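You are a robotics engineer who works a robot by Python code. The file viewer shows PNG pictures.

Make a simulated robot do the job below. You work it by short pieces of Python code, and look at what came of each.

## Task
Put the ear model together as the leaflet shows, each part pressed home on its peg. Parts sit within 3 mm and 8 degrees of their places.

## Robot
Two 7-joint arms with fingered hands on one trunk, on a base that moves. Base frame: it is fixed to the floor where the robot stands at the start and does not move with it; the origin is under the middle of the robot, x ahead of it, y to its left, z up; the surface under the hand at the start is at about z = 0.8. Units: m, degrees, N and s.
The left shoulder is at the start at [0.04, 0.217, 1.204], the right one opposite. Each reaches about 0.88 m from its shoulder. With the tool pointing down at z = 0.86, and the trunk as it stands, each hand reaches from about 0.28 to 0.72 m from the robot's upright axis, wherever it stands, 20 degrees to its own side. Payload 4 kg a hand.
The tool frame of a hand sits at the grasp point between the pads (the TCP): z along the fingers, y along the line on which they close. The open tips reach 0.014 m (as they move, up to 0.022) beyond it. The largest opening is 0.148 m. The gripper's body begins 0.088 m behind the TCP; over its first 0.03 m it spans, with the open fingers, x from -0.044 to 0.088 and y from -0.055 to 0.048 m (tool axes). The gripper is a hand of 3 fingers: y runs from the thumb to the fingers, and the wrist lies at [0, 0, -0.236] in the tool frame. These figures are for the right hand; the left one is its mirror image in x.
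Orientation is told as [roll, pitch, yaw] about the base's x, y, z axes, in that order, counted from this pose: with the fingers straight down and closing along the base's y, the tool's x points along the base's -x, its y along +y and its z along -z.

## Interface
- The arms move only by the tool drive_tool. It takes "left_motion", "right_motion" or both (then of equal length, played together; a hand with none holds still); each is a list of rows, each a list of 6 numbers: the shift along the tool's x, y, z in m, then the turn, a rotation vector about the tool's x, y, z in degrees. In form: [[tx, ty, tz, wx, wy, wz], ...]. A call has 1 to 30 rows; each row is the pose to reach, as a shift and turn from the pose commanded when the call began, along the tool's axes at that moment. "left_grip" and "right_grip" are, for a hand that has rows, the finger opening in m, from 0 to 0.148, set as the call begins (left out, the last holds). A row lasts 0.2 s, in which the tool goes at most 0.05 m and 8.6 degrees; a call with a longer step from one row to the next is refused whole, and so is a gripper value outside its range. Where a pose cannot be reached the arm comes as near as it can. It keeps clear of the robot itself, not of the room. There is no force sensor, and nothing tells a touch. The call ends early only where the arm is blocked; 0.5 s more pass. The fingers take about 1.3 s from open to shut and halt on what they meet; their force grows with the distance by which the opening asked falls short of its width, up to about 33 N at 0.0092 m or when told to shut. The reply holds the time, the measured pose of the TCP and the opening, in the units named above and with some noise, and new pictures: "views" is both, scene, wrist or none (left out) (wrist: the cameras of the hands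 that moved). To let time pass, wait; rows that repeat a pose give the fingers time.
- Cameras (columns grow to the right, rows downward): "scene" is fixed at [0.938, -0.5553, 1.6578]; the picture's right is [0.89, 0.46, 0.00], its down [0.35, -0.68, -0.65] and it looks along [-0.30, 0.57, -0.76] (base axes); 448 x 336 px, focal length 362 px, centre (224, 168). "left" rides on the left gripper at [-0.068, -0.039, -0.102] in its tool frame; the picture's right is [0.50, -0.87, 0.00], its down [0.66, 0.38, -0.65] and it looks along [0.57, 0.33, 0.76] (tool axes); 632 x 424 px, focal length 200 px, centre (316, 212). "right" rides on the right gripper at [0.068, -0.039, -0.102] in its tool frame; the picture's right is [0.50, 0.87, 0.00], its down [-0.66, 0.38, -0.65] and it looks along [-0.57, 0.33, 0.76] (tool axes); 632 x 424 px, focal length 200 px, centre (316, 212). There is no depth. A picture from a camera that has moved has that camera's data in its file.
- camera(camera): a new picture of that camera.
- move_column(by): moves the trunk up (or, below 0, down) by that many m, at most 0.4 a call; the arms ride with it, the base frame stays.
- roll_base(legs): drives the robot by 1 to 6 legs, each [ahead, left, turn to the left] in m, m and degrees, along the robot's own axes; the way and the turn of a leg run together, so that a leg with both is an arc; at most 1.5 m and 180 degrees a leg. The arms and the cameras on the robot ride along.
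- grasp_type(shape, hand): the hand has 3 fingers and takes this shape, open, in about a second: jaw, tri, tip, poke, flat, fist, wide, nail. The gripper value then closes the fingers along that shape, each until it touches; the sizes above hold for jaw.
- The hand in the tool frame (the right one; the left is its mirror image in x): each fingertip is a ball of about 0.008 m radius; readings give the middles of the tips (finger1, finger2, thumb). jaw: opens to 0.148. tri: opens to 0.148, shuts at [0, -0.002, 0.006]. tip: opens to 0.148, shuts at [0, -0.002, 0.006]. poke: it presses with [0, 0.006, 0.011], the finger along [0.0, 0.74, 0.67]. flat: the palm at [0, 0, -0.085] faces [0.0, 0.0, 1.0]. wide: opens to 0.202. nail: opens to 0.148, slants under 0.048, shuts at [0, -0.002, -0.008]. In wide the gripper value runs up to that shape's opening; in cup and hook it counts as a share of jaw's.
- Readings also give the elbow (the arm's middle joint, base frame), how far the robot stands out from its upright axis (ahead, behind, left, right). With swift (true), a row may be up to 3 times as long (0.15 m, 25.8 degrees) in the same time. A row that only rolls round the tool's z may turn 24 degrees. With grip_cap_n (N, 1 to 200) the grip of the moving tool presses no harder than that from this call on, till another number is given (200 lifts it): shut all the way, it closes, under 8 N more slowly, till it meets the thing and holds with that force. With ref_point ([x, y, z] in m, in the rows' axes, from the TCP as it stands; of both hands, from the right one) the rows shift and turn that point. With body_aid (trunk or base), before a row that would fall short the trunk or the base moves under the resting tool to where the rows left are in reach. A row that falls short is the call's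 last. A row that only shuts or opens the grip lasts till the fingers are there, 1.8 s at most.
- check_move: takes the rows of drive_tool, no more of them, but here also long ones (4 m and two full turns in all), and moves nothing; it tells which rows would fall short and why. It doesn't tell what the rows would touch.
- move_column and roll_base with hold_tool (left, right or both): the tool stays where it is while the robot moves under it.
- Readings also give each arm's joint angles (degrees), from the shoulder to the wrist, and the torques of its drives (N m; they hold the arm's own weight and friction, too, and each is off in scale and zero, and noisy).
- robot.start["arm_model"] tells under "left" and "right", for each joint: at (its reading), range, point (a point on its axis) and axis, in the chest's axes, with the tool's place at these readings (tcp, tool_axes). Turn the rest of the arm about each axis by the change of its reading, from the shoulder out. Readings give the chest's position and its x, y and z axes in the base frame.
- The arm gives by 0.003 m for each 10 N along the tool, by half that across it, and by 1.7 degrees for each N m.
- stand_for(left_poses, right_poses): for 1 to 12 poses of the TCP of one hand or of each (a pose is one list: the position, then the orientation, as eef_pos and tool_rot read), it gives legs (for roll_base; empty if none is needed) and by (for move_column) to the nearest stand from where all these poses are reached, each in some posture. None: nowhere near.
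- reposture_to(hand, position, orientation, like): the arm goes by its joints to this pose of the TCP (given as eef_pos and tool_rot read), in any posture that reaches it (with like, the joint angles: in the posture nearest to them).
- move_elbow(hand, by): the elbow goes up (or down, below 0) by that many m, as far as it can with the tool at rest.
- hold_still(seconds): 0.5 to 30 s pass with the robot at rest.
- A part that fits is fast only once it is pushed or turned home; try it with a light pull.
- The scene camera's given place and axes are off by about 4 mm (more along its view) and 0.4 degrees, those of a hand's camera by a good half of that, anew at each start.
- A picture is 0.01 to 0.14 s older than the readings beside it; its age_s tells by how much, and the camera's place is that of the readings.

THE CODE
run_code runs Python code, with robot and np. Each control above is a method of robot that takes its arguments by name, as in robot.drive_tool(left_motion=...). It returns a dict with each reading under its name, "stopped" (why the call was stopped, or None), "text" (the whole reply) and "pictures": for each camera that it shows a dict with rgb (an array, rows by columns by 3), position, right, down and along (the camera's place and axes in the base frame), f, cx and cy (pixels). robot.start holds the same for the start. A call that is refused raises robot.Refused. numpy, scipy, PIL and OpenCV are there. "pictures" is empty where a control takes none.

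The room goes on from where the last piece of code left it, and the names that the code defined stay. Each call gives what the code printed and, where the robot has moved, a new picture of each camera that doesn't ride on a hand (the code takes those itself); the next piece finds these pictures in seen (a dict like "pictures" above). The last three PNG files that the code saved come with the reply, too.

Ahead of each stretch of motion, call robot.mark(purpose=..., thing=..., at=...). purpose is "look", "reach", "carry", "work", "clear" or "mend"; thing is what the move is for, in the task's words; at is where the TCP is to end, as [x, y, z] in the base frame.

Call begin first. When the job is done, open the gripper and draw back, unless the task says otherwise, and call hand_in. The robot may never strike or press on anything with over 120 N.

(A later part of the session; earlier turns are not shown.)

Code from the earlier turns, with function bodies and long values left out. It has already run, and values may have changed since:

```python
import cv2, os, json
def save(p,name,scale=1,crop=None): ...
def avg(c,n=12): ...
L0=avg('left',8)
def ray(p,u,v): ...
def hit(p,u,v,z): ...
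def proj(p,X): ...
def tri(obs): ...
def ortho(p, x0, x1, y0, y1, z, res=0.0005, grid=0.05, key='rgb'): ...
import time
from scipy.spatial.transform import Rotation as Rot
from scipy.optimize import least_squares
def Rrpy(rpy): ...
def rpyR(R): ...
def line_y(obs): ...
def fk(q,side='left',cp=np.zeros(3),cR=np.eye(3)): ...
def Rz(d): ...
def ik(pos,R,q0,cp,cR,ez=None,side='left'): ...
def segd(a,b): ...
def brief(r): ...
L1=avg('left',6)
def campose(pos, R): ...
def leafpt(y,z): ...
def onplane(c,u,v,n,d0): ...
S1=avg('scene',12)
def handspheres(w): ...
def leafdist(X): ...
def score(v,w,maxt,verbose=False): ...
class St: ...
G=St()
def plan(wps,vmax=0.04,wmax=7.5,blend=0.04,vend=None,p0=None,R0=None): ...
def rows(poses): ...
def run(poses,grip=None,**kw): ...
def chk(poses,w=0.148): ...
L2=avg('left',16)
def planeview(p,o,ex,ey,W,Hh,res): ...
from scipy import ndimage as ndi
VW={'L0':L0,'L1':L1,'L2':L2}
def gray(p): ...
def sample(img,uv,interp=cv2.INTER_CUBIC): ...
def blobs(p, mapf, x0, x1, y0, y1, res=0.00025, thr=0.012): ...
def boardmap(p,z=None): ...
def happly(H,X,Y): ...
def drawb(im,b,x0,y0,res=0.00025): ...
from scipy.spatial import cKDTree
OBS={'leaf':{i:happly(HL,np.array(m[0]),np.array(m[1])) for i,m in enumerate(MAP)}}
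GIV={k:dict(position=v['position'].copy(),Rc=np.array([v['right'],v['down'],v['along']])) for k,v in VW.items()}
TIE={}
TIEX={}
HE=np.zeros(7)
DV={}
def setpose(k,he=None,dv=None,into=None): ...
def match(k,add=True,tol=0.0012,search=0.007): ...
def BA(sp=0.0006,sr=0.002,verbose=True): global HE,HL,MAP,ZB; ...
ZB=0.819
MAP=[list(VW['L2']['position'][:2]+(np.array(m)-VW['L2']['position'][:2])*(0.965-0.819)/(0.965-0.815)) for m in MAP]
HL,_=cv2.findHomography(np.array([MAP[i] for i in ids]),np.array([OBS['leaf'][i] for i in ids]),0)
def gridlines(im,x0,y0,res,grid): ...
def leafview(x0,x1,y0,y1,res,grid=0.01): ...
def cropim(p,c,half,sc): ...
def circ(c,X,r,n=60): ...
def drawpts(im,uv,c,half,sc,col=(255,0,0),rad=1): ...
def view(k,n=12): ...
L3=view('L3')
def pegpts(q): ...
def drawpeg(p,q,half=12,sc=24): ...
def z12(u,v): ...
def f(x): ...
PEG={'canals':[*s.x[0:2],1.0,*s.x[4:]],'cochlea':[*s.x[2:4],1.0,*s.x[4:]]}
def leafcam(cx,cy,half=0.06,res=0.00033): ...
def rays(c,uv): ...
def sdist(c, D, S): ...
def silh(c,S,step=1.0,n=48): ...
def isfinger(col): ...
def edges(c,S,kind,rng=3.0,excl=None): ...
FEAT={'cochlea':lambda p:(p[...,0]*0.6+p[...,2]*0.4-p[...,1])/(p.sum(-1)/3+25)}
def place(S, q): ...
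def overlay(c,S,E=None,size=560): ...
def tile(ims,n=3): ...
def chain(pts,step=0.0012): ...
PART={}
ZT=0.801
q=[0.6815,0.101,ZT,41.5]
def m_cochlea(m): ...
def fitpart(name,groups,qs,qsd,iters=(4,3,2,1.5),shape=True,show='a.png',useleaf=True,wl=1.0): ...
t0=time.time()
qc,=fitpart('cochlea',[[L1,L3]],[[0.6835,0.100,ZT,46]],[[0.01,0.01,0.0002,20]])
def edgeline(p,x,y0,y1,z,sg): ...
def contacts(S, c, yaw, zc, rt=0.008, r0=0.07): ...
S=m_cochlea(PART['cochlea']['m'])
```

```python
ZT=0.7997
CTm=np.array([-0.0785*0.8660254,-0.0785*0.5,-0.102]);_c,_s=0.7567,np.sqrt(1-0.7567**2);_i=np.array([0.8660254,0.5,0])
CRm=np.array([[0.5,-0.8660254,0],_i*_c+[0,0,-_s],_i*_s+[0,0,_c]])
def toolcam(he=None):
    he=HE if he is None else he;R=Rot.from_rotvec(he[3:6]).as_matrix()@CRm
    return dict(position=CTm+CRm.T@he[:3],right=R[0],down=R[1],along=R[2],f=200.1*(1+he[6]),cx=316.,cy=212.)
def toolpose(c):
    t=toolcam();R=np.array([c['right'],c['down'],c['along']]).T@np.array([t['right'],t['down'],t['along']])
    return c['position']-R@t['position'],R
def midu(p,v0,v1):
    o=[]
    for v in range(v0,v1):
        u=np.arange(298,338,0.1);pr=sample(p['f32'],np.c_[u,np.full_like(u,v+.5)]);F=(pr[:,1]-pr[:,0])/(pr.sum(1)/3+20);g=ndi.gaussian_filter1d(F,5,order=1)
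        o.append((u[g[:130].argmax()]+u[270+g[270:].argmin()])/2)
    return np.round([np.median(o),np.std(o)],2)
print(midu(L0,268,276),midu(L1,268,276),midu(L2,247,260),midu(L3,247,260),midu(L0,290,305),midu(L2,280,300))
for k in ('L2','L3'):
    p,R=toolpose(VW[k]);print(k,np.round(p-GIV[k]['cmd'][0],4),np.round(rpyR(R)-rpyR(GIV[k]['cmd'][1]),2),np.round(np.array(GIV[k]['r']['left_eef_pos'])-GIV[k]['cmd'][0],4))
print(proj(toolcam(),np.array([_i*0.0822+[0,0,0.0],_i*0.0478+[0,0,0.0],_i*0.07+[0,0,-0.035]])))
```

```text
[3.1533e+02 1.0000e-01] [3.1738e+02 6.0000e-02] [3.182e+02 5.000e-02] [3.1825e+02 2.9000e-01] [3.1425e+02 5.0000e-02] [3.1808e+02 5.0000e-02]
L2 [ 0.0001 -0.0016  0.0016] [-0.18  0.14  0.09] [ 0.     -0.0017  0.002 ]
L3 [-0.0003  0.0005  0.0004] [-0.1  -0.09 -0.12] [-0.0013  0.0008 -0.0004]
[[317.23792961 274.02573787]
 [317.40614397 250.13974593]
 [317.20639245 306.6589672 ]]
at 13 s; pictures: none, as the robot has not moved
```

```python
import inspect
def BA(sp=0.0005,sr=0.0015,verbose=True):
    global HE,ZB,HL,MAP
    ks=list(VW);tn=list(TIE);nm=len(MAP);M0=np.array(MAP)
    ref=np.array([[0.5,-0.2],[0.5,0.0],[0.67,0.0],[0.67,-0.2]])
    for t in tn:
        if t not in TIEX: TIEX[t]=tri([(VW[k],*uv) for k,uv in TIE[t].items()])[0]
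    x0=np.r_[HE*1000,ZB*1000,happly(HL,ref[:,0],ref[:,1]).ravel(),np.concatenate([DV.get(k,np.zeros(6))*1000 for k in ks]),M0.ravel()*1000,np.concatenate([TIEX[t]*1000 for t in tn]+[[]])]
    o1=16;o2=o1+6*len(ks);o3=o2+2*nm
    O={k:(np.array(list(v),int),np.array(list(v.values()))) for k,v in OBS.items() if len(v)}
    def homog(pts):
        A=[];b=[]
        for (X,Y),(u,v) in zip(ref,pts):
            A+=[[X,Y,1,0,0,0,-u*X,-u*Y],[0,0,0,X,Y,1,-v*X,-v*Y]];b+=[u,v]
        return np.r_[np.linalg.solve(A,b),1].reshape(3,3)
    def f(x,det=False):
        he=x[:7]/1000;zb=x[7]/1000;H=homog(x[8:16].reshape(4,2));M=x[o2:o3].reshape(-1,2)/1000;e=[];D={}
        cams={k:setpose(k,he,x[o1+6*i:o1+6*i+6]/1000) for i,k in enumerate(ks)}
        for k,(ids,uv) in O.items():
            r_=(happly(H,M[ids,0],M[ids,1]) if k=='leaf' else proj(cams[k],np.c_[M[ids],np.full(len(ids),zb)]))-uv
            D[k]=r_;n=np.linalg.norm(r_,axis=1,keepdims=True)/0.15
            e.append((r_/0.15/(1+(n/2)**2)**0.25).ravel())
        for i,t in enumerate(tn):
            for k,uv in TIE[t].items():
                r_=proj(cams[k],x[o3+3*i:o3+3*i+3]/1000)-uv;e.append(r_/0.4);D[t+':'+k]=r_[None]
        e.append(he/np.array([.002,.002,.002,.004,.004,.004,.0005]))
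        e.append([(proj(toolcam(he),_i*0.0478)[0]-318.2)/0.3])
        e.append((x[o1:o2].reshape(-1,6)/1000/np.array([sp,sp,sp,sr,sr,sr])).ravel())
        e.append((M-M0).ravel()/0.02)
        return D if det else np.concatenate(e)
    def jac(x):
        f0=f(x);J=np.zeros((len(f0),len(x)))
        for j in list(range(o2))+list(range(o3,len(x))):
            y=x.copy();y[j]+=1e-4;J[:,j]=(f(y)-f0)/1e-4
        rid=np.concatenate([np.repeat(ids,2) for ids,_ in O.values()]);rows_=np.r_[np.arange(len(rid)),len(f0)-2*nm+np.arange(2*nm)];rid=np.r_[rid,np.repeat(np.arange(nm),2)]
        for a in (0,1):
            y=x.copy();y[o2+a:o3:2]+=1e-4;J[rows_,o2+2*rid+a]=((f(y)-f0)/1e-4)[rows_]
        return J
    s=least_squares(f,x0,jac=jac,method='lm',max_nfev=25);x=s.x
    HE=x[:7]/1000;ZB=x[7]/1000;HL=homog(x[8:16].reshape(4,2));MAP=[list(m) for m in x[o2:o3].reshape(-1,2)/1000]
    for i,k in enumerate(ks): DV[k]=x[o1+6*i:o1+6*i+6]/1000;setpose(k,into=VW[k])
    for i,t in enumerate(tn): TIEX[t]=x[o3+3*i:o3+3*i+3]/1000
    if verbose:
        sd=np.sqrt(np.diag(np.linalg.pinv(s.jac.T@s.jac)))
        print('HE',np.round(HE*1000,2),'sd',np.round(sd[:7],2),'ZB',round(ZB,5),round(sd[7],2))
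        D=f(x,True)
        for k in ['leaf']+ks[-(6 if verbose is True else 99):]:
            ex_=''
            if k in GIV and 'cmd' in GIV[k]:
                p,R=toolpose(VW[k]);ex_=('tool-cmd',np.round((p-GIV[k]['cmd'][0])*1000,1),np.round(Rot.from_matrix(R@GIV[k]['cmd'][1].T).as_rotvec(degrees=True),2))
            print(k,len(D.get(k,[])),'med',round(float(np.median(np.linalg.norm(D[k],axis=1))),3) if k in D else None,np.round(DV[k]*1000,1) if k in DV else '',*ex_)
BA()
qc,=fitpart('cochlea',[[L1,L3]],[[*qc[:2],ZB-0.02,qc[3]]],[[0.01,0.01,0.0002,20]],iters=(2,1.5),show=None)
g=np.array(qc[:3])+Rz(qc[3])@[0.0026,-0.002,0.0165];print(g)
robot.mark(purpose='reach',thing='cochlea',at=list(map(float,g)))
r=run(plan([(g+[0,0,0.03],-88+qc[3]),(g,-88+qc[3])],vmax=0.025,blend=0.02))
L4=view('L4');save(L4,'l.png',2)
```

```text
HE [-0.91 -1.61 -1.42 -3.83  5.92  3.65  0.03] sd [0.4  1.54 1.67 1.87 1.85 1.92 0.49] ZB 0.81965 2.08
leaf 93 med 0.0 
L0 0 med None [ 0.2 -0.1 -0.1  0.3  0.9  0.3]
L1 42 med 0.058 [-0.1  0.1  0.   0.1 -0.2 -1.2]
L2 39 med 0.041 [-0.2 -0.4  0.5  0.4 -0.   0.8] tool-cmd [ 0.2 -1.5  1.6] [0.04 0.23 0.09]
L3 28 med 0.036 [ 0.   0.4 -0.4 -1.   0.7  0.1] tool-cmd [-0.3  0.4  0.4] [-0.15  0.01 -0.12]
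m [-0.8, -0.2, 24.4, -9.6, -0.2, 6.7, -0.8, 6.1, 4.8, -0.2, -19.1, -16.2, 7.0, 8.0, 257.6] dl 1.16
res [(180, 0.14), (79, 0.25), (137, 0.13)]
pose [0.6851 0.1013 0.7996] [46.3] sd [0.08 0.13 0.2  0.48]
z range [-0.001  0.023]
[0.68830653 0.10183563 0.81614327]
t 14.4 stopped None pos [0.6894, 0.1019, 0.816] rot [0.0, 0.0, -42.0] w 0.0794 elbow [0.4525, 0.2217, 1.1485]
  q [65.7, 41.1, -82.3, 44.3, -121.0, 84.2, -123.3] tq [18.53, 2.71, 4.48, -1.9, 0.04, -0.28, -0.11] chest [-0.0311, -0.0029, 1.2635] base [-0.0318, -0.0022, -30.0]
  cmd [0.6883 0.1018 0.8161] [  0.    0.  -41.7] tips [[-0.0409, 0.0245, 0.0064], [0.0409, 0.0229, 0.0057], [0.0004, -0.0481, 0.0056]]
at 14 s; pictures: scene, l.png
```

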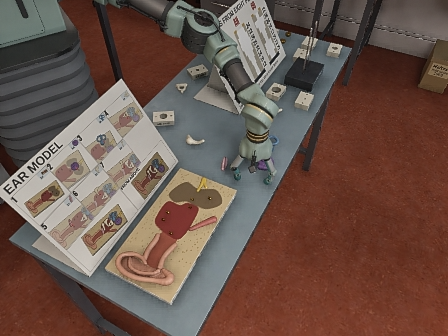

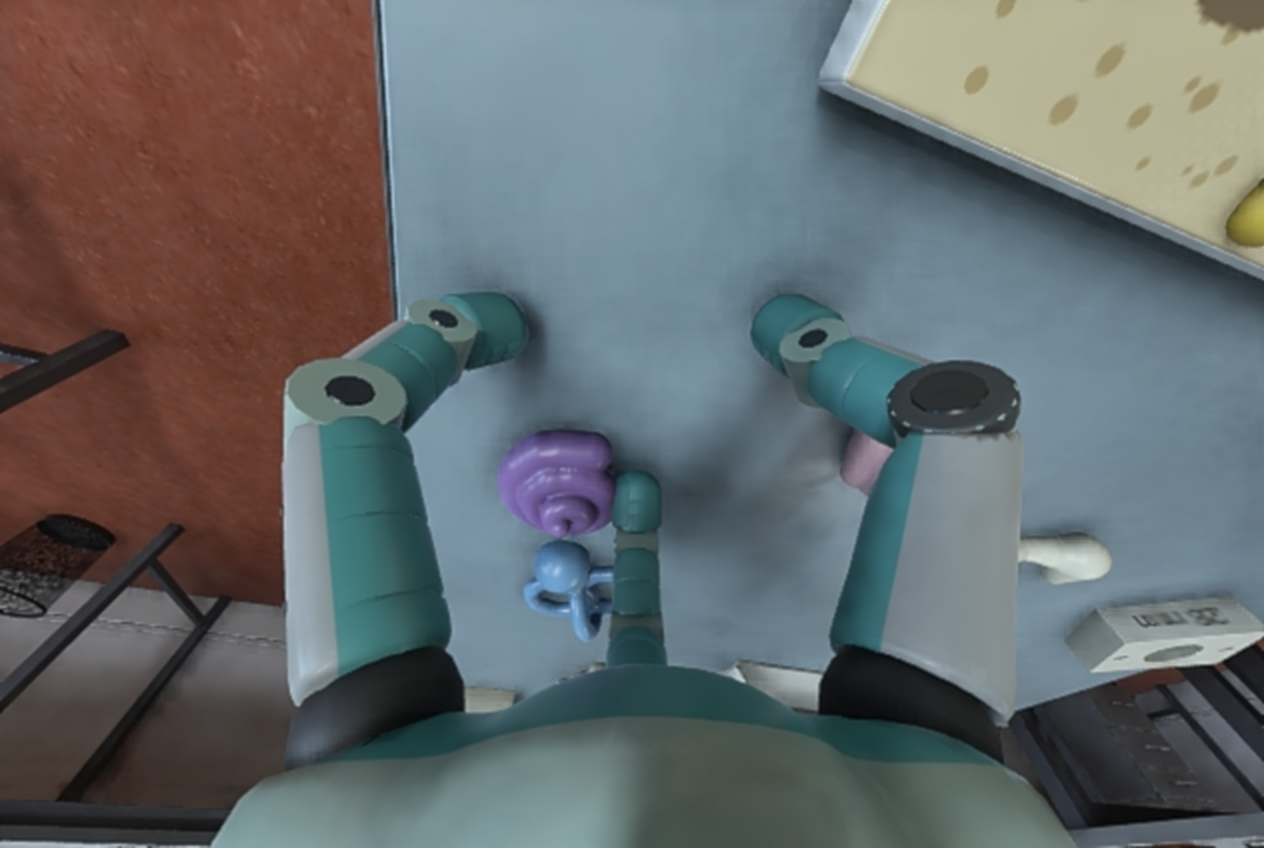

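```python
print(r['text'])
match('L4');BA()
print('cochlea now',hit(L4,279,240,0.81))
S2=avg('scene',12)
save(np.hstack([cropim(S1,(250,155),45,7),cropim(S2,(250,155),45,7)]),'a.png')
save(cropim(L4,(290,260),70,8),'b.png')
G2=St();
pl=plan([(g+[0,0,0.03],-88+qc[3]),(g,-88+qc[3])],vmax=0.025,blend=0.02,p0=GIV['L3']['cmd'][0],R0=GIV['L3']['cmd'][1])
for p,R in pl: print(np.round(p,4),np.round(rpyR(R),1))
```

```text
t: 14.4
left_eef_pos: [0.6894, 0.1019, 0.816]
left_tool_rot: [0.0, 0.0, -42.0]
left_gripper_width: 0.0794
left_shape: jaw
left_fingertips: [[-0.0409, 0.0245, 0.0064], [0.0409, 0.0229, 0.0057], [0.0004, -0.0481, 0.0056]]
left_joint angles: [65.7, 41.1, -82.3, 44.3, -121.0, 84.2, -123.3]
left_joint torques: [18.53, 2.71, 4.48, -1.9, 0.04, -0.28, -0.11]
left_elbow: [0.4525, 0.2217, 1.1485]
right_eef_pos: [0.2072, -0.2966, 1.1961]
right_tool_rot: [0.1, 0.1, -29.9]
right_gripper_width: 0.1481
right_shape: jaw
right_fingertips: [[0.0709, 0.0409, 0.0056], [-0.0715, 0.0408, 0.0058], [0.0001, -0.0826, 0.0058]]
right_joint angles: [104.3, 35.1, -71.6, 123.5, -113.4, 132.3, 135.3]
right_joint torques: [14.06, -0.91, 5.22, -1.64, 0.06, 0.04, 0.17]
right_elbow: [0.0627, -0.5219, 1.3511]
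left joints allow a turn about the tool's z of: [50.0, -310.0]
trunk travel left (down, up): [-0.435, 0.071]
robot x, y, heading: [-0.0318, -0.0022, -30.0]
stands out: [0.661, 0.276, 0.511, 0.476]
chest position: [-0.0311, -0.0029, 1.2635]
chest axes: [[0.8668, -0.4986, -0.0028], [0.4986, 0.8668, 0.0012], [0.0018, -0.0024, 1.0]]
L4 blobs 10 matched 10 shift [0.0005 0.0005]
HE [-0.94 -1.83 -1.59 -3.78  5.67  3.04  0.04] sd [0.38 1.53 1.66 1.8  1.7  1.76 0.49] ZB 0.81983 2.05
leaf 93 med 0.0 
L0 0 med None [ 0.2 -0.1 -0.1  0.5  0.8  0.3]
L1 42 med 0.06 [-0.1  0.1 -0.   0.1 -0.2 -1.2]
L2 39 med 0.041 [-0.3 -0.5  0.6  0.4  0.1  0.7] tool-cmd [ 0.1 -1.5  1.6] [0.04 0.23 0.09]
L3 28 med 0.042 [-0.3  0.2 -0.6 -0.9  0.7  0.3] tool-cmd [-0.6  0.2  0.2] [-0.16  0.01 -0.13]
L4 10 med 0.016 [ 0.4  0.3  0.1 -0.1  0.2  0. ] tool-cmd [ 0.9 -0.9  0.4] [-0.01  0.02 -0.28]
cochlea now [0.7064916  0.15090027 0.81      ]
[0.6815 0.102  0.8782] [  0.    0.  -42.8]
[0.6858 0.1019 0.8578] [  0.    0.  -42.1]
[0.6882 0.1018 0.837 ] [  0.    0.  -41.7]
[0.6883 0.1018 0.8214] [  0.    0.  -41.7]
[0.6883 0.1018 0.8161] [  0.    0.  -41.7]
at 14 s; pictures: a.png, b.png
```

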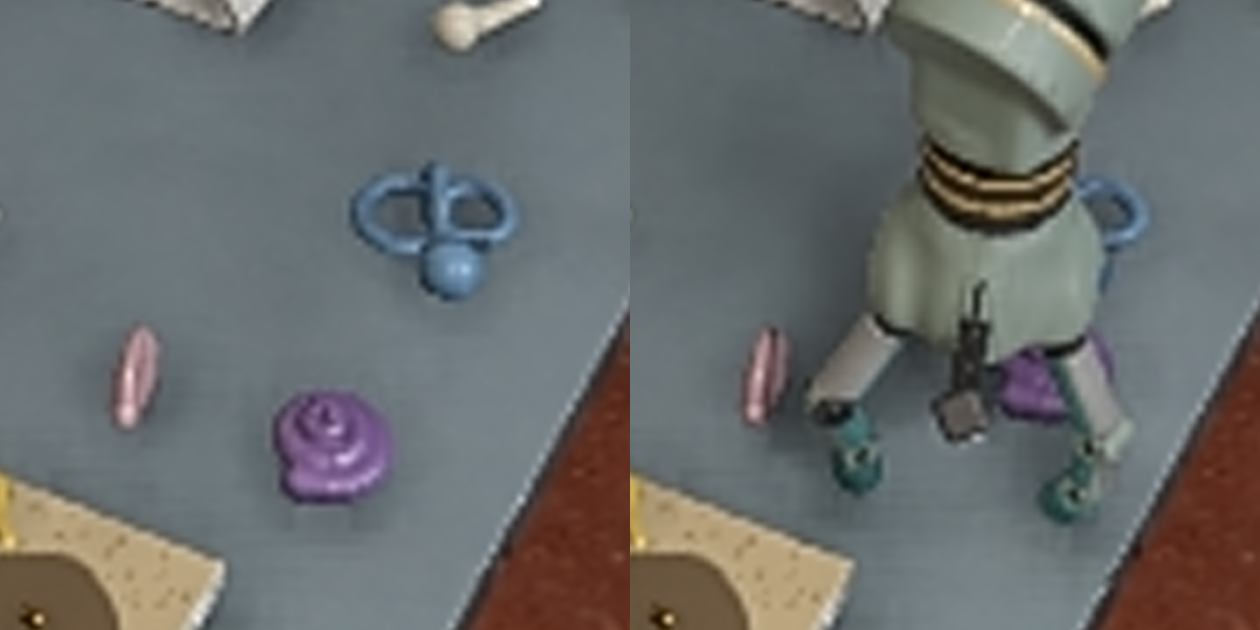

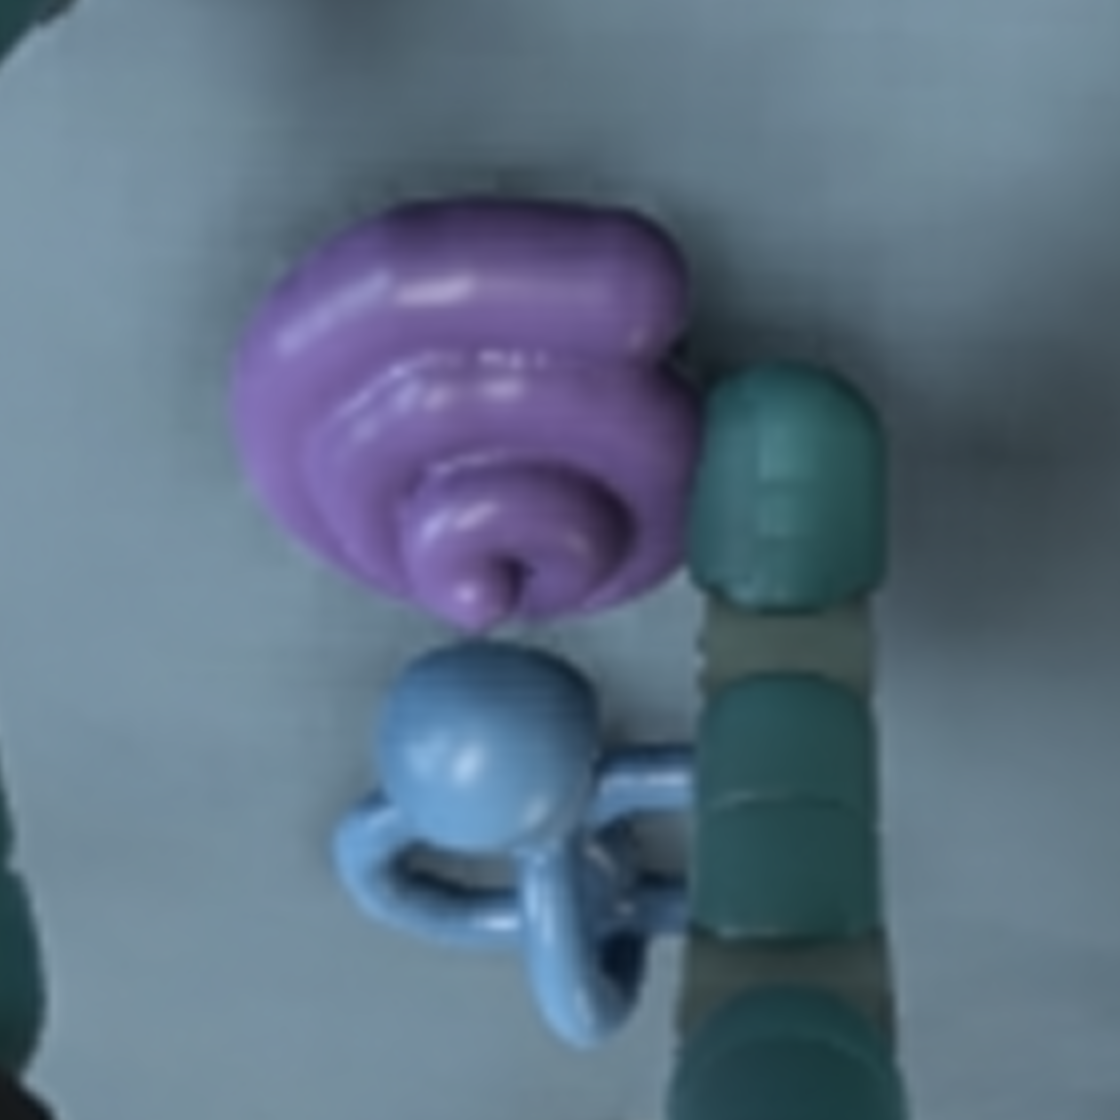

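```python
ZT=ZB-0.02
qc0,qc=fitpart('cochlea',[[L1,L3],[L4]],[[*qc[:2],ZT,qc[3]],[0.7075,0.150,ZT,47]],[[0.01,0.01,0.0002,20]]*2,iters=(4,2.5,1.5))
print('canals ball',tri([(L3,565/2,465/2),(L4,281,283)]))
g=np.array(qc[:3])+Rz(qc[3])@[0.0026,-0.002,0.0165];print(g)
print(robot.check_move(left_motion=rows([(g,Rrpy([0,0,-88+qc[3]]))]))['text'])
def chest(): return np.array(G.r['chest position']),np.array(G.r['chest axes']).T
q,e,pts=ik(g,Rrpy([0,0,-88+qc[3]]),np.array(G.r['left_joint angles']),*chest());print(np.round(q),e,np.round(pts[3],3))
```

```text
m [-0.8, -0.2, 24.4, -9.5, -0.2, 6.6, -0.8, 5.7, 6.0, -0.1, -18.5, -16.0, 6.1, 8.4, 258.2] dl 1.06
res [(181, 0.17), (78, 0.27), (136, 0.11), (122, 0.13)]
pose [0.6849 0.1008 0.7998] [46.2] sd [0.08 0.13 0.18 0.49]
pose [0.7019 0.1603 0.7998] [37.] sd [0.11 0.36 0.18 0.6 ]
z range [-0.0023  0.0242]
canals ball (array([0.69186429, 0.21604121, 0.80987924]), [array([ 0.13, -0.01]), array([-0.16,  0.01])])
[0.70514673 0.16031381 0.81631711]
every row is in reach
left fingertips at the last pose, as now bent (base frame): [[0.751, 0.144, 0.811], [0.698, 0.207, 0.811], [0.669, 0.13, 0.811]]
[  65.   41.  -82.   32. -117.   83. -145.] 6.246665783035829e-07 [0.45  0.222 1.147]
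at 14 s; pictures: scene, a.png
```

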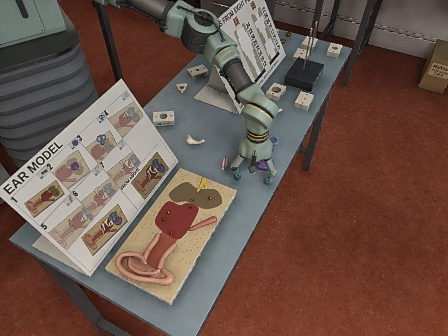

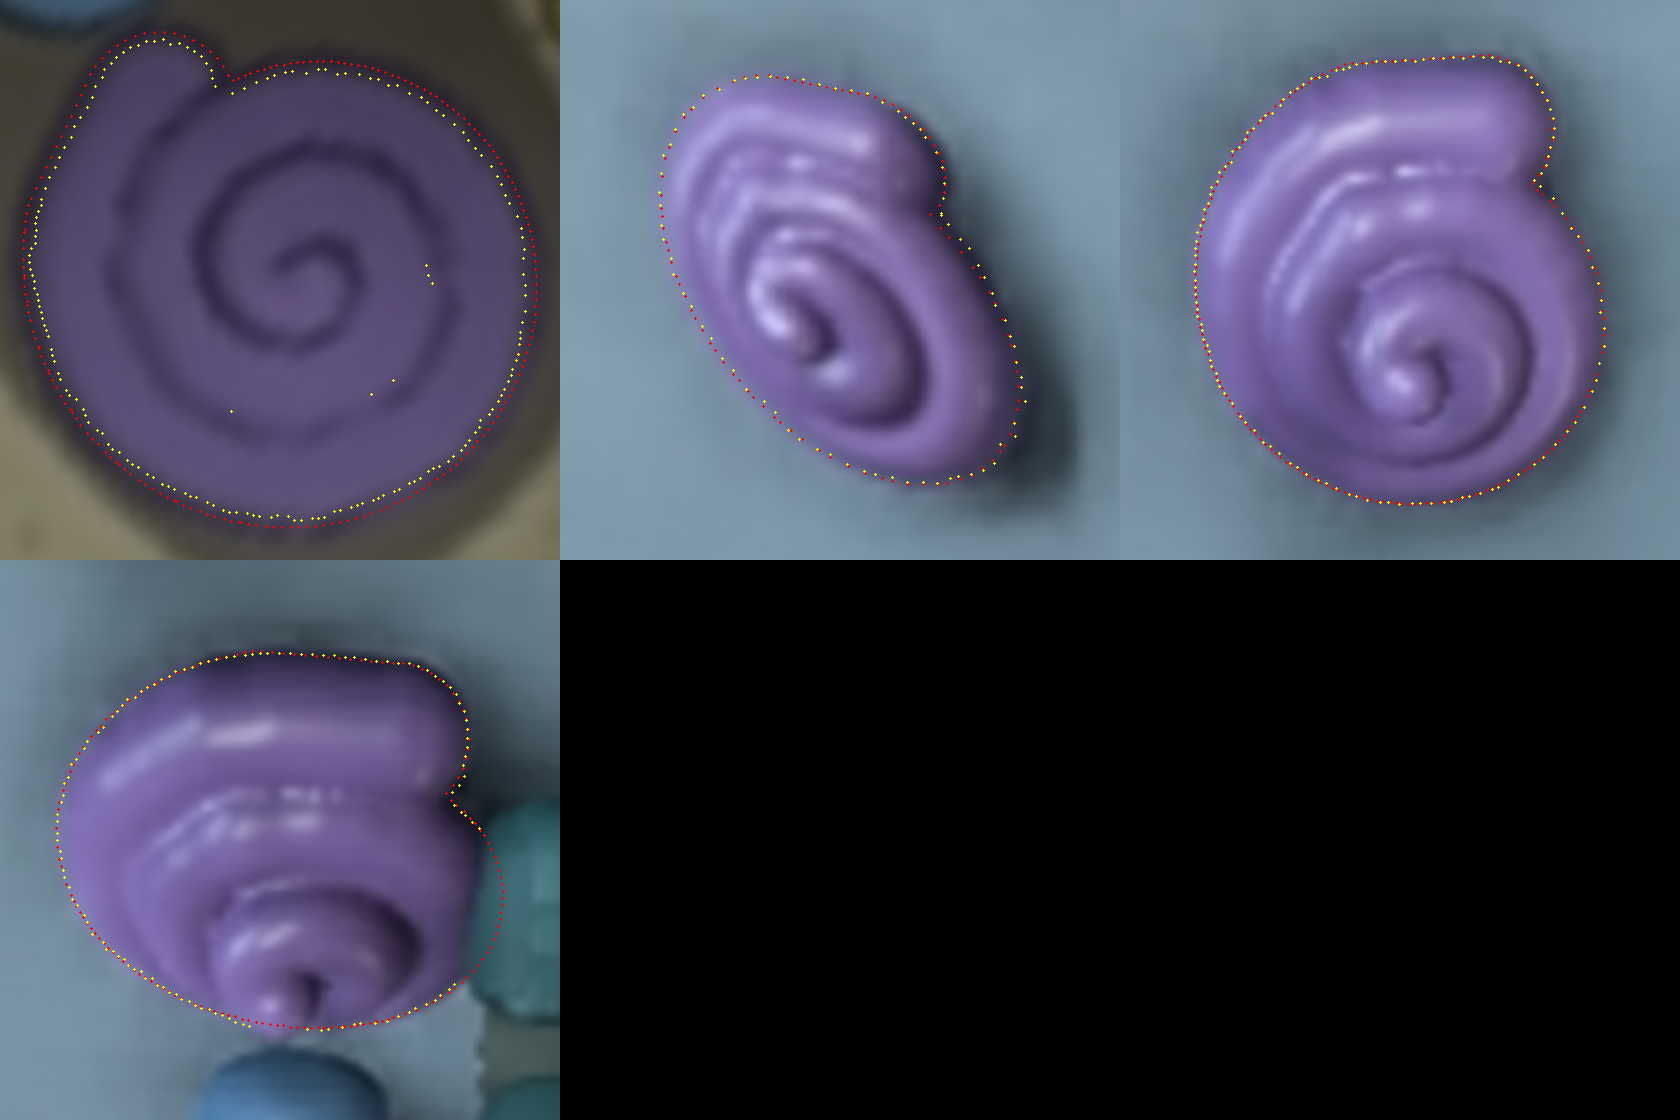

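```python
S=m_cochlea(PART['cochlea']['m'])
def centre(S,yaw,zc,c=(0,0)):
    c=np.array(c,float)
    for _ in range(6):
        k=contacts(S,c,yaw,zc);rr=np.array([a[0] for a in k])/1000
        c=c+sum((r_-rr.mean())*np.array([np.cos(np.radians(az)),np.sin(np.radians(az))]) for r_,az in zip(rr,(yaw-90,yaw+30,yaw+150)))*0.6
    return c,contacts(S,c,yaw,zc)
for yaw in (-30,-35,-40,-45,-50): print(yaw,centre(S,yaw,0.0105))
cg,_=centre(S,-40,0.0105)
g=np.array(qc[:3])+Rz(qc[3])@[*cg,0.0165];print(g)
pl=plan([(G.p+[-0.002,0,0.048],-40),(g+[0,0,0.045],-40+qc[3])],vmax=0.03,blend=0.015);chk(pl,0.08)
robot.mark(purpose='mend',thing='cochlea',at=list(map(float,g)))
r=run(pl,grip=0.085)
L5=view('L5');save(L5,'l.png',2)
```

```text
-30 (array([-0.00033   , -0.00316965]), [(np.float64(35.2), 'side', 7, 'up', 17), (np.float64(35.2), 'side', 0, 'up', 13), (np.float64(35.2), 'side', 2, 'up', 5)])
-35 (array([-0.00064847, -0.00328151]), [(np.float64(35.4), 'side', 9, 'up', 17), (np.float64(35.4), 'side', -1, 'up', 14), (np.float64(35.4), 'side', 3, 'up', 5)])
-40 (array([-0.00110432, -0.0034987 ]), [(np.float64(35.7), 'side', 15, 'up', 16), (np.float64(35.7), 'side', -2, 'up', 14), (np.float64(35.7), 'side', 3, 'up', 5)])
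-45 (array([-0.0016865 , -0.00374408]), [(np.float64(36.0), 'side', 12, 'up', 16), (np.float64(36.0), 'side', -3, 'up', 14), (np.float64(36.0), 'side', 5, 'up', 6)])
-50 (array([-0.00208791, -0.00371906]), [(np.float64(36.2), 'side', 4, 'up', 16), (np.float64(36.2), 'side', -4, 'up', 15), (np.float64(36.2), 'side', 5, 'up', 6)])
[0.70309261 0.15688618 0.81631711]
8 every row is in reach
left fingertips at the last pose, as now bent (base frame): [[0.746, 0.179, 0.856], [0.664, 0.182, 0.856], [0.701, 0.109, 0.856]]
min leaflet clearance 0.1883408240969434
t 16.5 stopped None pos [0.7042, 0.156, 0.8602] rot [0.0, -0.2, -3.3] w 0.0845 elbow [0.4518, 0.2589, 1.1718]
  q [68.5, 47.6, -80.1, 46.7, -123.0, 89.8, -91.3] tq [19.1, 3.26, 4.33, -2.2, -0.12, -0.14, -0.11] chest [-0.0311, -0.0029, 1.2635] base [-0.0318, -0.0023, -30.0]
  cmd [0.7031 0.1569 0.8613] [ 0.  0. -3.] tips [[-0.0432, 0.0249, 0.0063], [0.0437, 0.0249, 0.0059], [0.0003, -0.0495, 0.0066]]
at 16 s; pictures: scene, l.png
```

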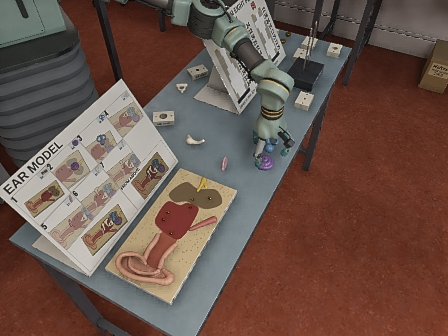

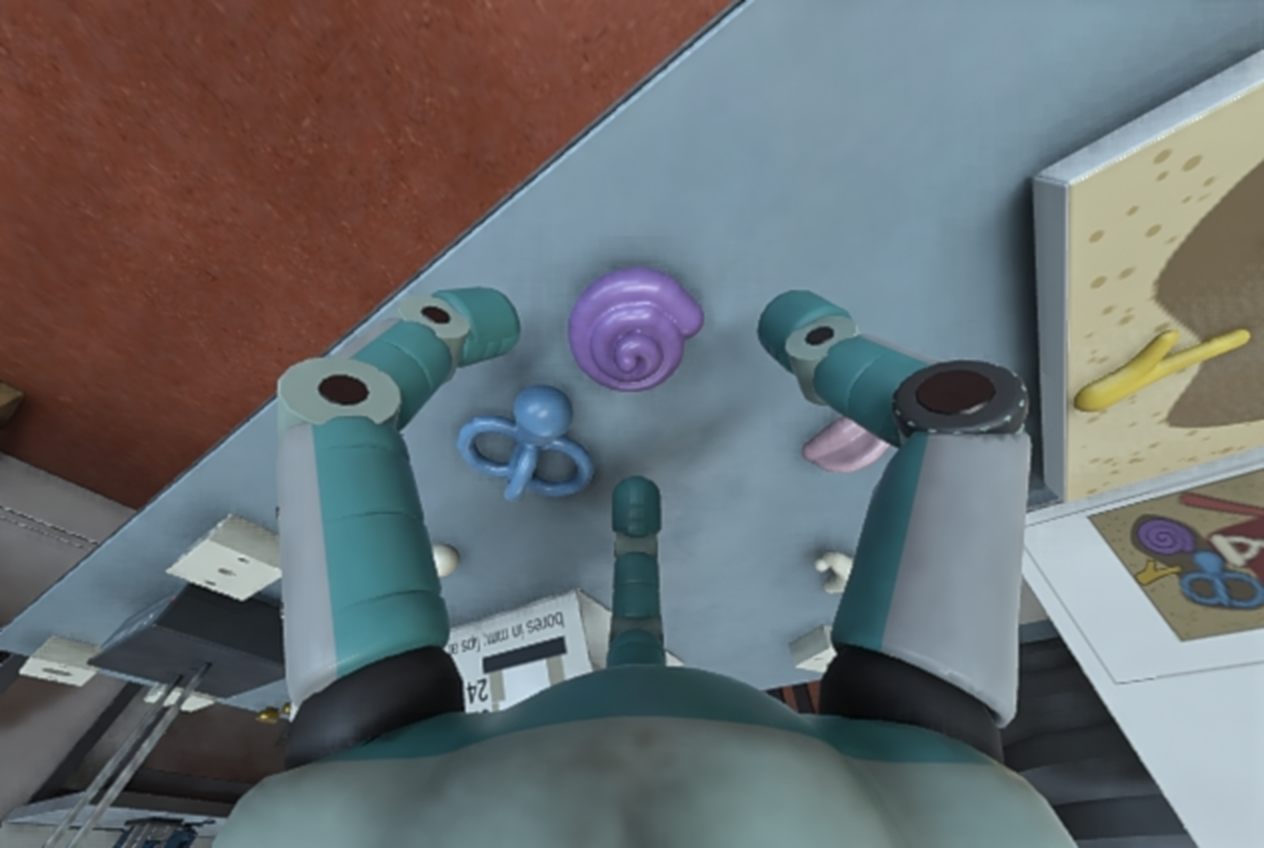

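```python
match('L5');BA()
ZT=ZB-0.02
qc0,qc=fitpart('cochlea',[[L1,L3],[L4,L5]],[[*qc0[:2],ZT,qc0[3]],[*qc[:2],ZT,qc[3]]],[[0.01,0.01,0.0002,20]]*2,iters=(3,2,1.5))
print('apex',tri([(L4,290-70+478/8,260-70+595/8),(L5,632/2,362/2)]))
save(cropim(L5,(530,100),25,20),'b.png')
```

```text
L5 blobs 54 matched 39 shift [0.002 0.001]
HE [-0.93 -1.89 -1.62 -4.99  5.8   3.3   0.06] sd [0.36 1.41 1.59 1.24 1.56 1.55 0.49] ZB 0.82004 2.04
leaf 93 med 0.0 
L0 0 med None [ 0.1 -0.1 -0.2  0.7  0.5  0.2]
L1 42 med 0.055 [-0.1  0.2 -0.1 -0.2 -0.5 -1.1]
L2 39 med 0.042 [-0.2 -0.5  0.8  0.3  0.3  0.9] tool-cmd [ 0.2 -1.5  1.8] [0.04 0.21 0.08]
L3 28 med 0.059 [-0.3  0.2 -0.5 -1.1  0.2  0.2] tool-cmd [-0.7  0.1  0.4] [-0.15  0.04 -0.13]
L4 10 med 0.034 [ 0.4  0.2  0.3 -0.1 -0.2 -0.1] tool-cmd [ 0.9 -1.   0.5] [-0.01  0.04 -0.27]
L5 47 med 0.057 [ 0.1  0.1 -0.4 -0.2  1.5  0.1] tool-cmd [ 0.9 -2.   0.3] [ 0.1  -0.24 -0.38]
m [-0.9, -0.3, 24.0, -9.7, -0.5, 6.9, -0.5, 5.9, 5.2, 0.9, -18.7, -16.0, 5.8, 8.1, 258.0] dl 0.96
res [(195, 0.15), (76, 0.22), (153, 0.11), (127, 0.11), (175, 0.11)]
pose [0.6849 0.1003 0.8001] [45.7] sd [0.07 0.1  0.17 0.48]
pose [0.7021 0.1598 0.7999] [36.9] sd [0.08 0.08 0.17 0.48]
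z range [-0.0023  0.0288]
apex (array([0.70197802, 0.1586593 , 0.82689815]), [array([-0.2 , -0.21]), array([0.06, 0.28])])
at 16 s; pictures: a.png, b.png
```

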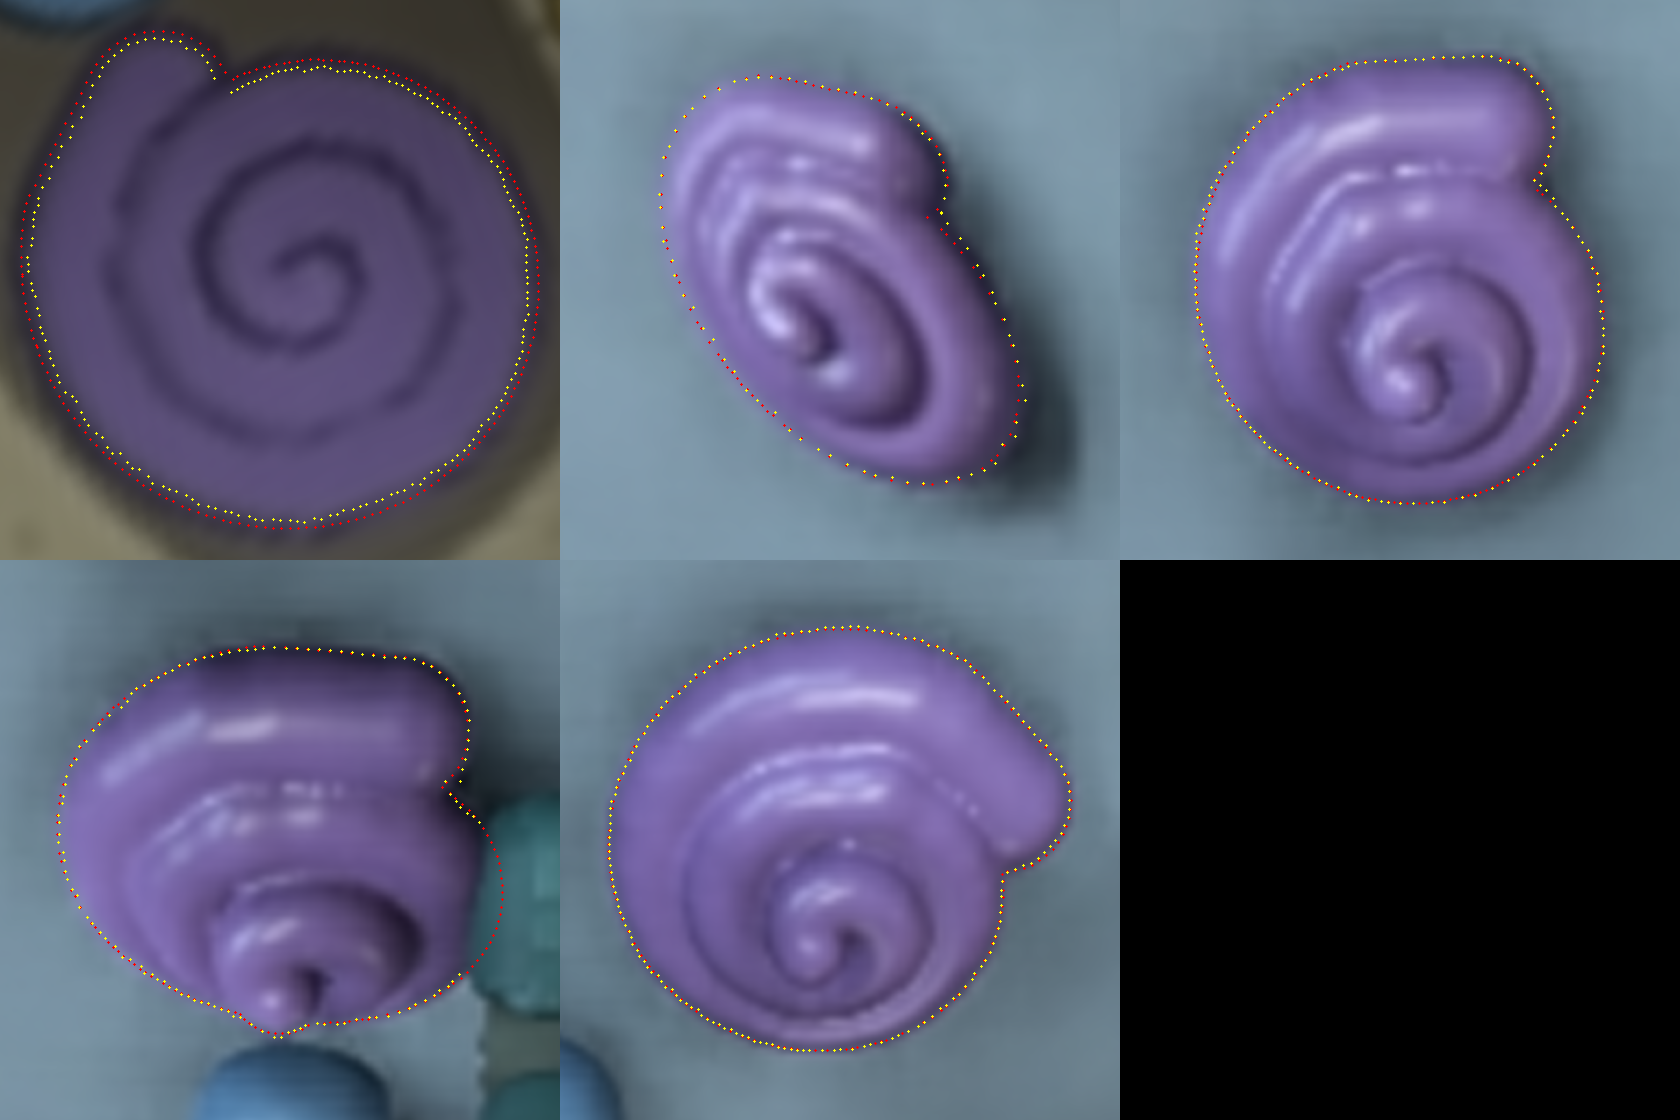

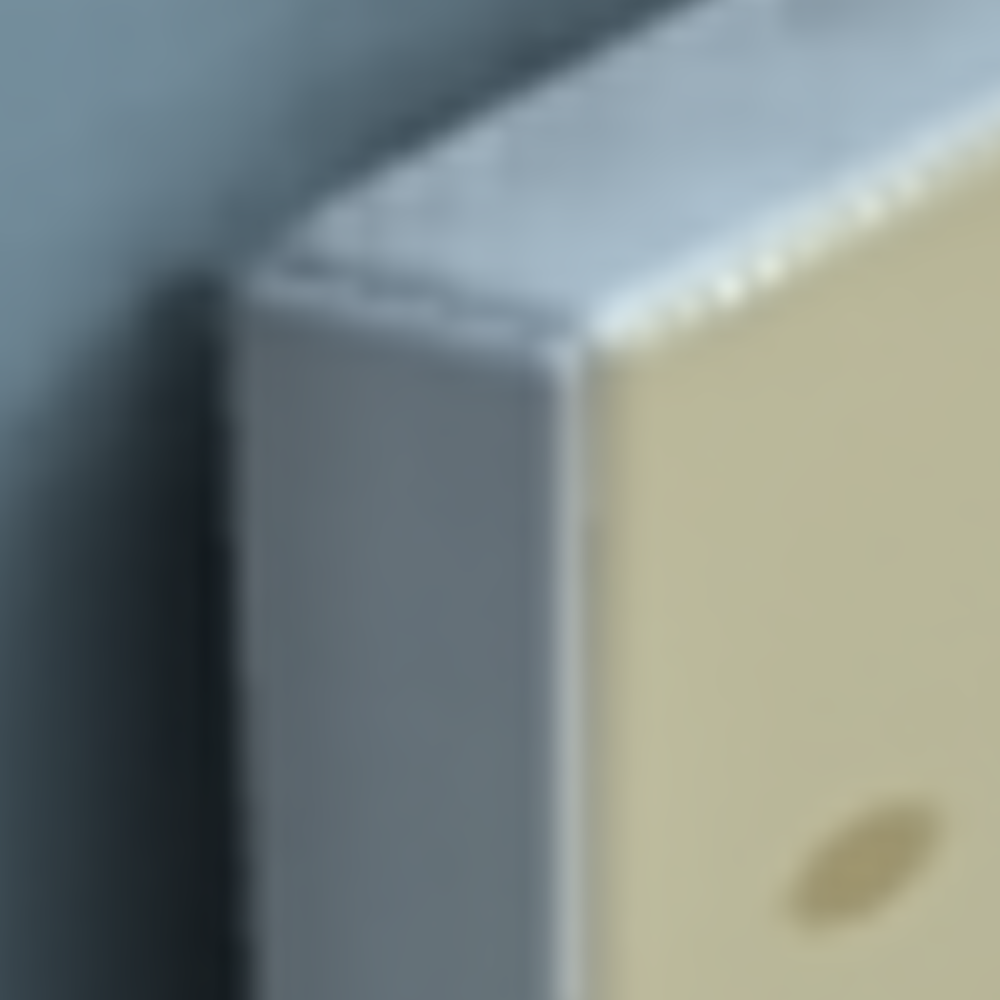

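```python
top=hit(L5,505+575/20,75+352/20,ZB)
zs=np.arange(0.79,0.82,0.0001);print('table z',zs[np.linalg.norm(proj(L5,np.c_[np.tile(top[:2],(len(zs),1)),zs])-[505+232/20,75+280/20],axis=1).argmin()])
S=m_cochlea(PART['cochlea']['m']);cg,k=centre(S,-40,0.0105);print(cg,k)
g=np.array(qc[:3])+Rz(qc[3])@[*cg,0.0163]-[0.0009,-0.0012,0.0003];print(g)
robot.mark(purpose='reach',thing='cochlea',at=list(map(float,g)))
r=run(plan([(g,-40+qc[3])],vmax=0.015))
L6=view('L6');save(L6,'l.png',2)
```

```text
table z 0.8059999999999983
[-0.00098862 -0.00336081] [(np.float64(35.5), 'side', 11, 'up', 17), (np.float64(35.5), 'side', -1, 'up', 13), (np.float64(35.5), 'side', 3, 'up', 5)]
[0.70240541 0.15773715 0.81590604]
t 17.9 stopped None pos [0.7046, 0.1566, 0.8151] rot [0.1, -0.2, -3.2] w 0.0845 elbow [0.4484, 0.2341, 1.1447]
  q [64.3, 43.2, -78.7, 37.7, -120.8, 84.3, -94.0] tq [17.77, 3.45, 4.59, -2.63, 0.09, -0.28, -0.19] chest [-0.0311, -0.0029, 1.2635] base [-0.0318, -0.0022, -30.0]
  cmd [0.7024 0.1577 0.8159] [ 0.   0.  -3.1] tips [[-0.0432, 0.0249, 0.0063], [0.0437, 0.0249, 0.0059], [0.0003, -0.0495, 0.0066]]
at 18 s; pictures: scene, l.png
```

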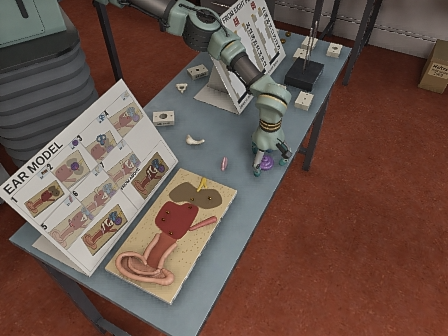

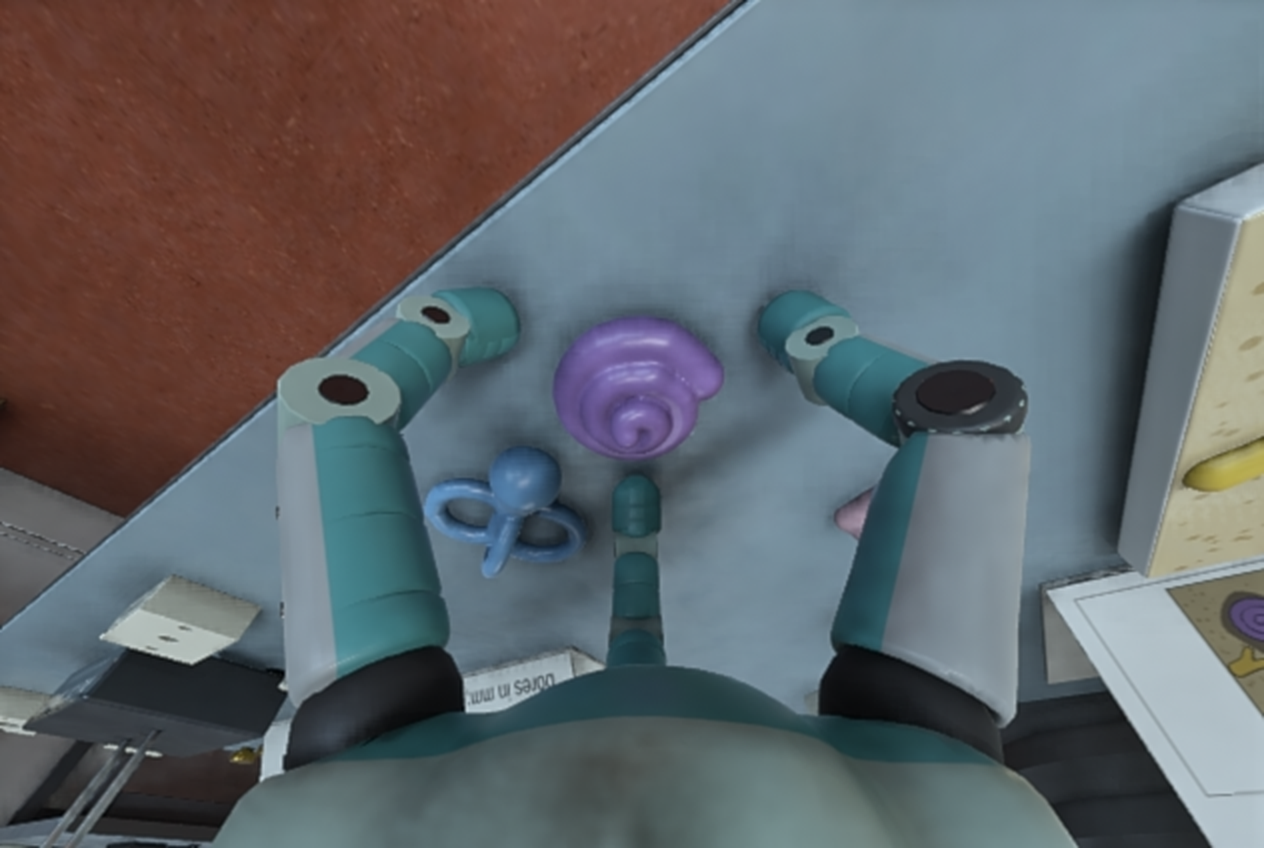

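```python
match('L6');BA()
ZT=ZB-0.02
qc0,qc=fitpart('cochlea',[[L1,L3],[L4,L5,L6]],[[*qc0[:2],ZT,qc0[3]],[*qc[:2],ZT,qc[3]]],[[0.01,0.01,0.0002,20]]*2,iters=(2,1.5),show=None)
p,R=toolpose(L6);print('part in tool',R.T@(np.array(qc[:3])-p))
def hold(n=1): return [(G.p.copy(),G.R.copy())]*n
r=run(hold(1),grip=0.0,grip_cap_n=20)
L7=view('L7');save(L7,'l.png',2)
```

```text
L6 blobs 16 matched 14 shift [-0.0025 -0.0015]
HE [-0.99 -1.8  -1.57 -5.31  5.34  3.49  0.09] sd [0.36 1.39 1.58 1.13 1.51 1.49 0.49] ZB 0.81981 2.03
leaf 93 med 0.0 
L1 42 med 0.055 [-0.1  0.2 -0.1 -0.2 -0.6 -1.2]
L2 39 med 0.044 [-0.3 -0.5  0.6  0.4  0.4  0.8] tool-cmd [ 0.2 -1.6  1.7] [0.04 0.2  0.09]
L3 28 med 0.054 [-0.3  0.3 -0.6 -1.3  0.4  0. ] tool-cmd [-0.6  0.2  0.2] [-0.14  0.03 -0.12]
L4 10 med 0.023 [ 0.4  0.3  0.1 -0.2 -0.  -0.2] tool-cmd [ 0.9 -0.9  0.4] [-0.    0.03 -0.27]
L5 47 med 0.058 [ 0.2  0.3 -0.5 -0.6  1.4 -0.1] tool-cmd [ 0.9 -1.8  0.2] [ 0.12 -0.24 -0.37]
L6 14 med 0.081 [ 0.  -0.3  0.6  1.1  0.   0.5] tool-cmd [ 1.5 -1.2  0.6] [ 0.22 -0.26 -0.15]
m [-0.8, -0.3, 24.1, -10.0, -0.8, 6.8, 0.1, 5.6, 5.8, 0.3, -18.6, -16.0, 5.5, 8.2, 257.2] dl 0.98
res [(188, 0.16), (75, 0.27), (162, 0.12), (126, 0.14), (169, 0.12), (176, 0.13)]
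pose [0.6849 0.1006 0.7999] [45.7] sd [0.07 0.1  0.16 0.49]
pose [0.702  0.1602 0.7997] [37.2] sd [0.08 0.07 0.16 0.47]
z range [-0.0026  0.0286]
part in tool [0.00216114 0.00346654 0.01680998]
t 20.2 stopped None pos [0.7046, 0.1566, 0.8147] rot [0.1, -0.2, -3.2] w 0.0466 elbow [0.4484, 0.2341, 1.1447]
  q [64.3, 43.2, -78.7, 37.6, -120.8, 84.3, -94.0] tq [18.83, 3.61, 3.94, -1.95, -0.02, -0.23, -0.2] chest [-0.0311, -0.0029, 1.2635] base [-0.0318, -0.0023, -30.0]
  cmd [0.7024 0.1577 0.8159] [ 0.   0.  -3.1] tips [[-0.026, 0.0149, 0.0052], [0.029, 0.0171, 0.0051], [0.0003, -0.0281, 0.0045]]
at 20 s; pictures: scene, l.png
```

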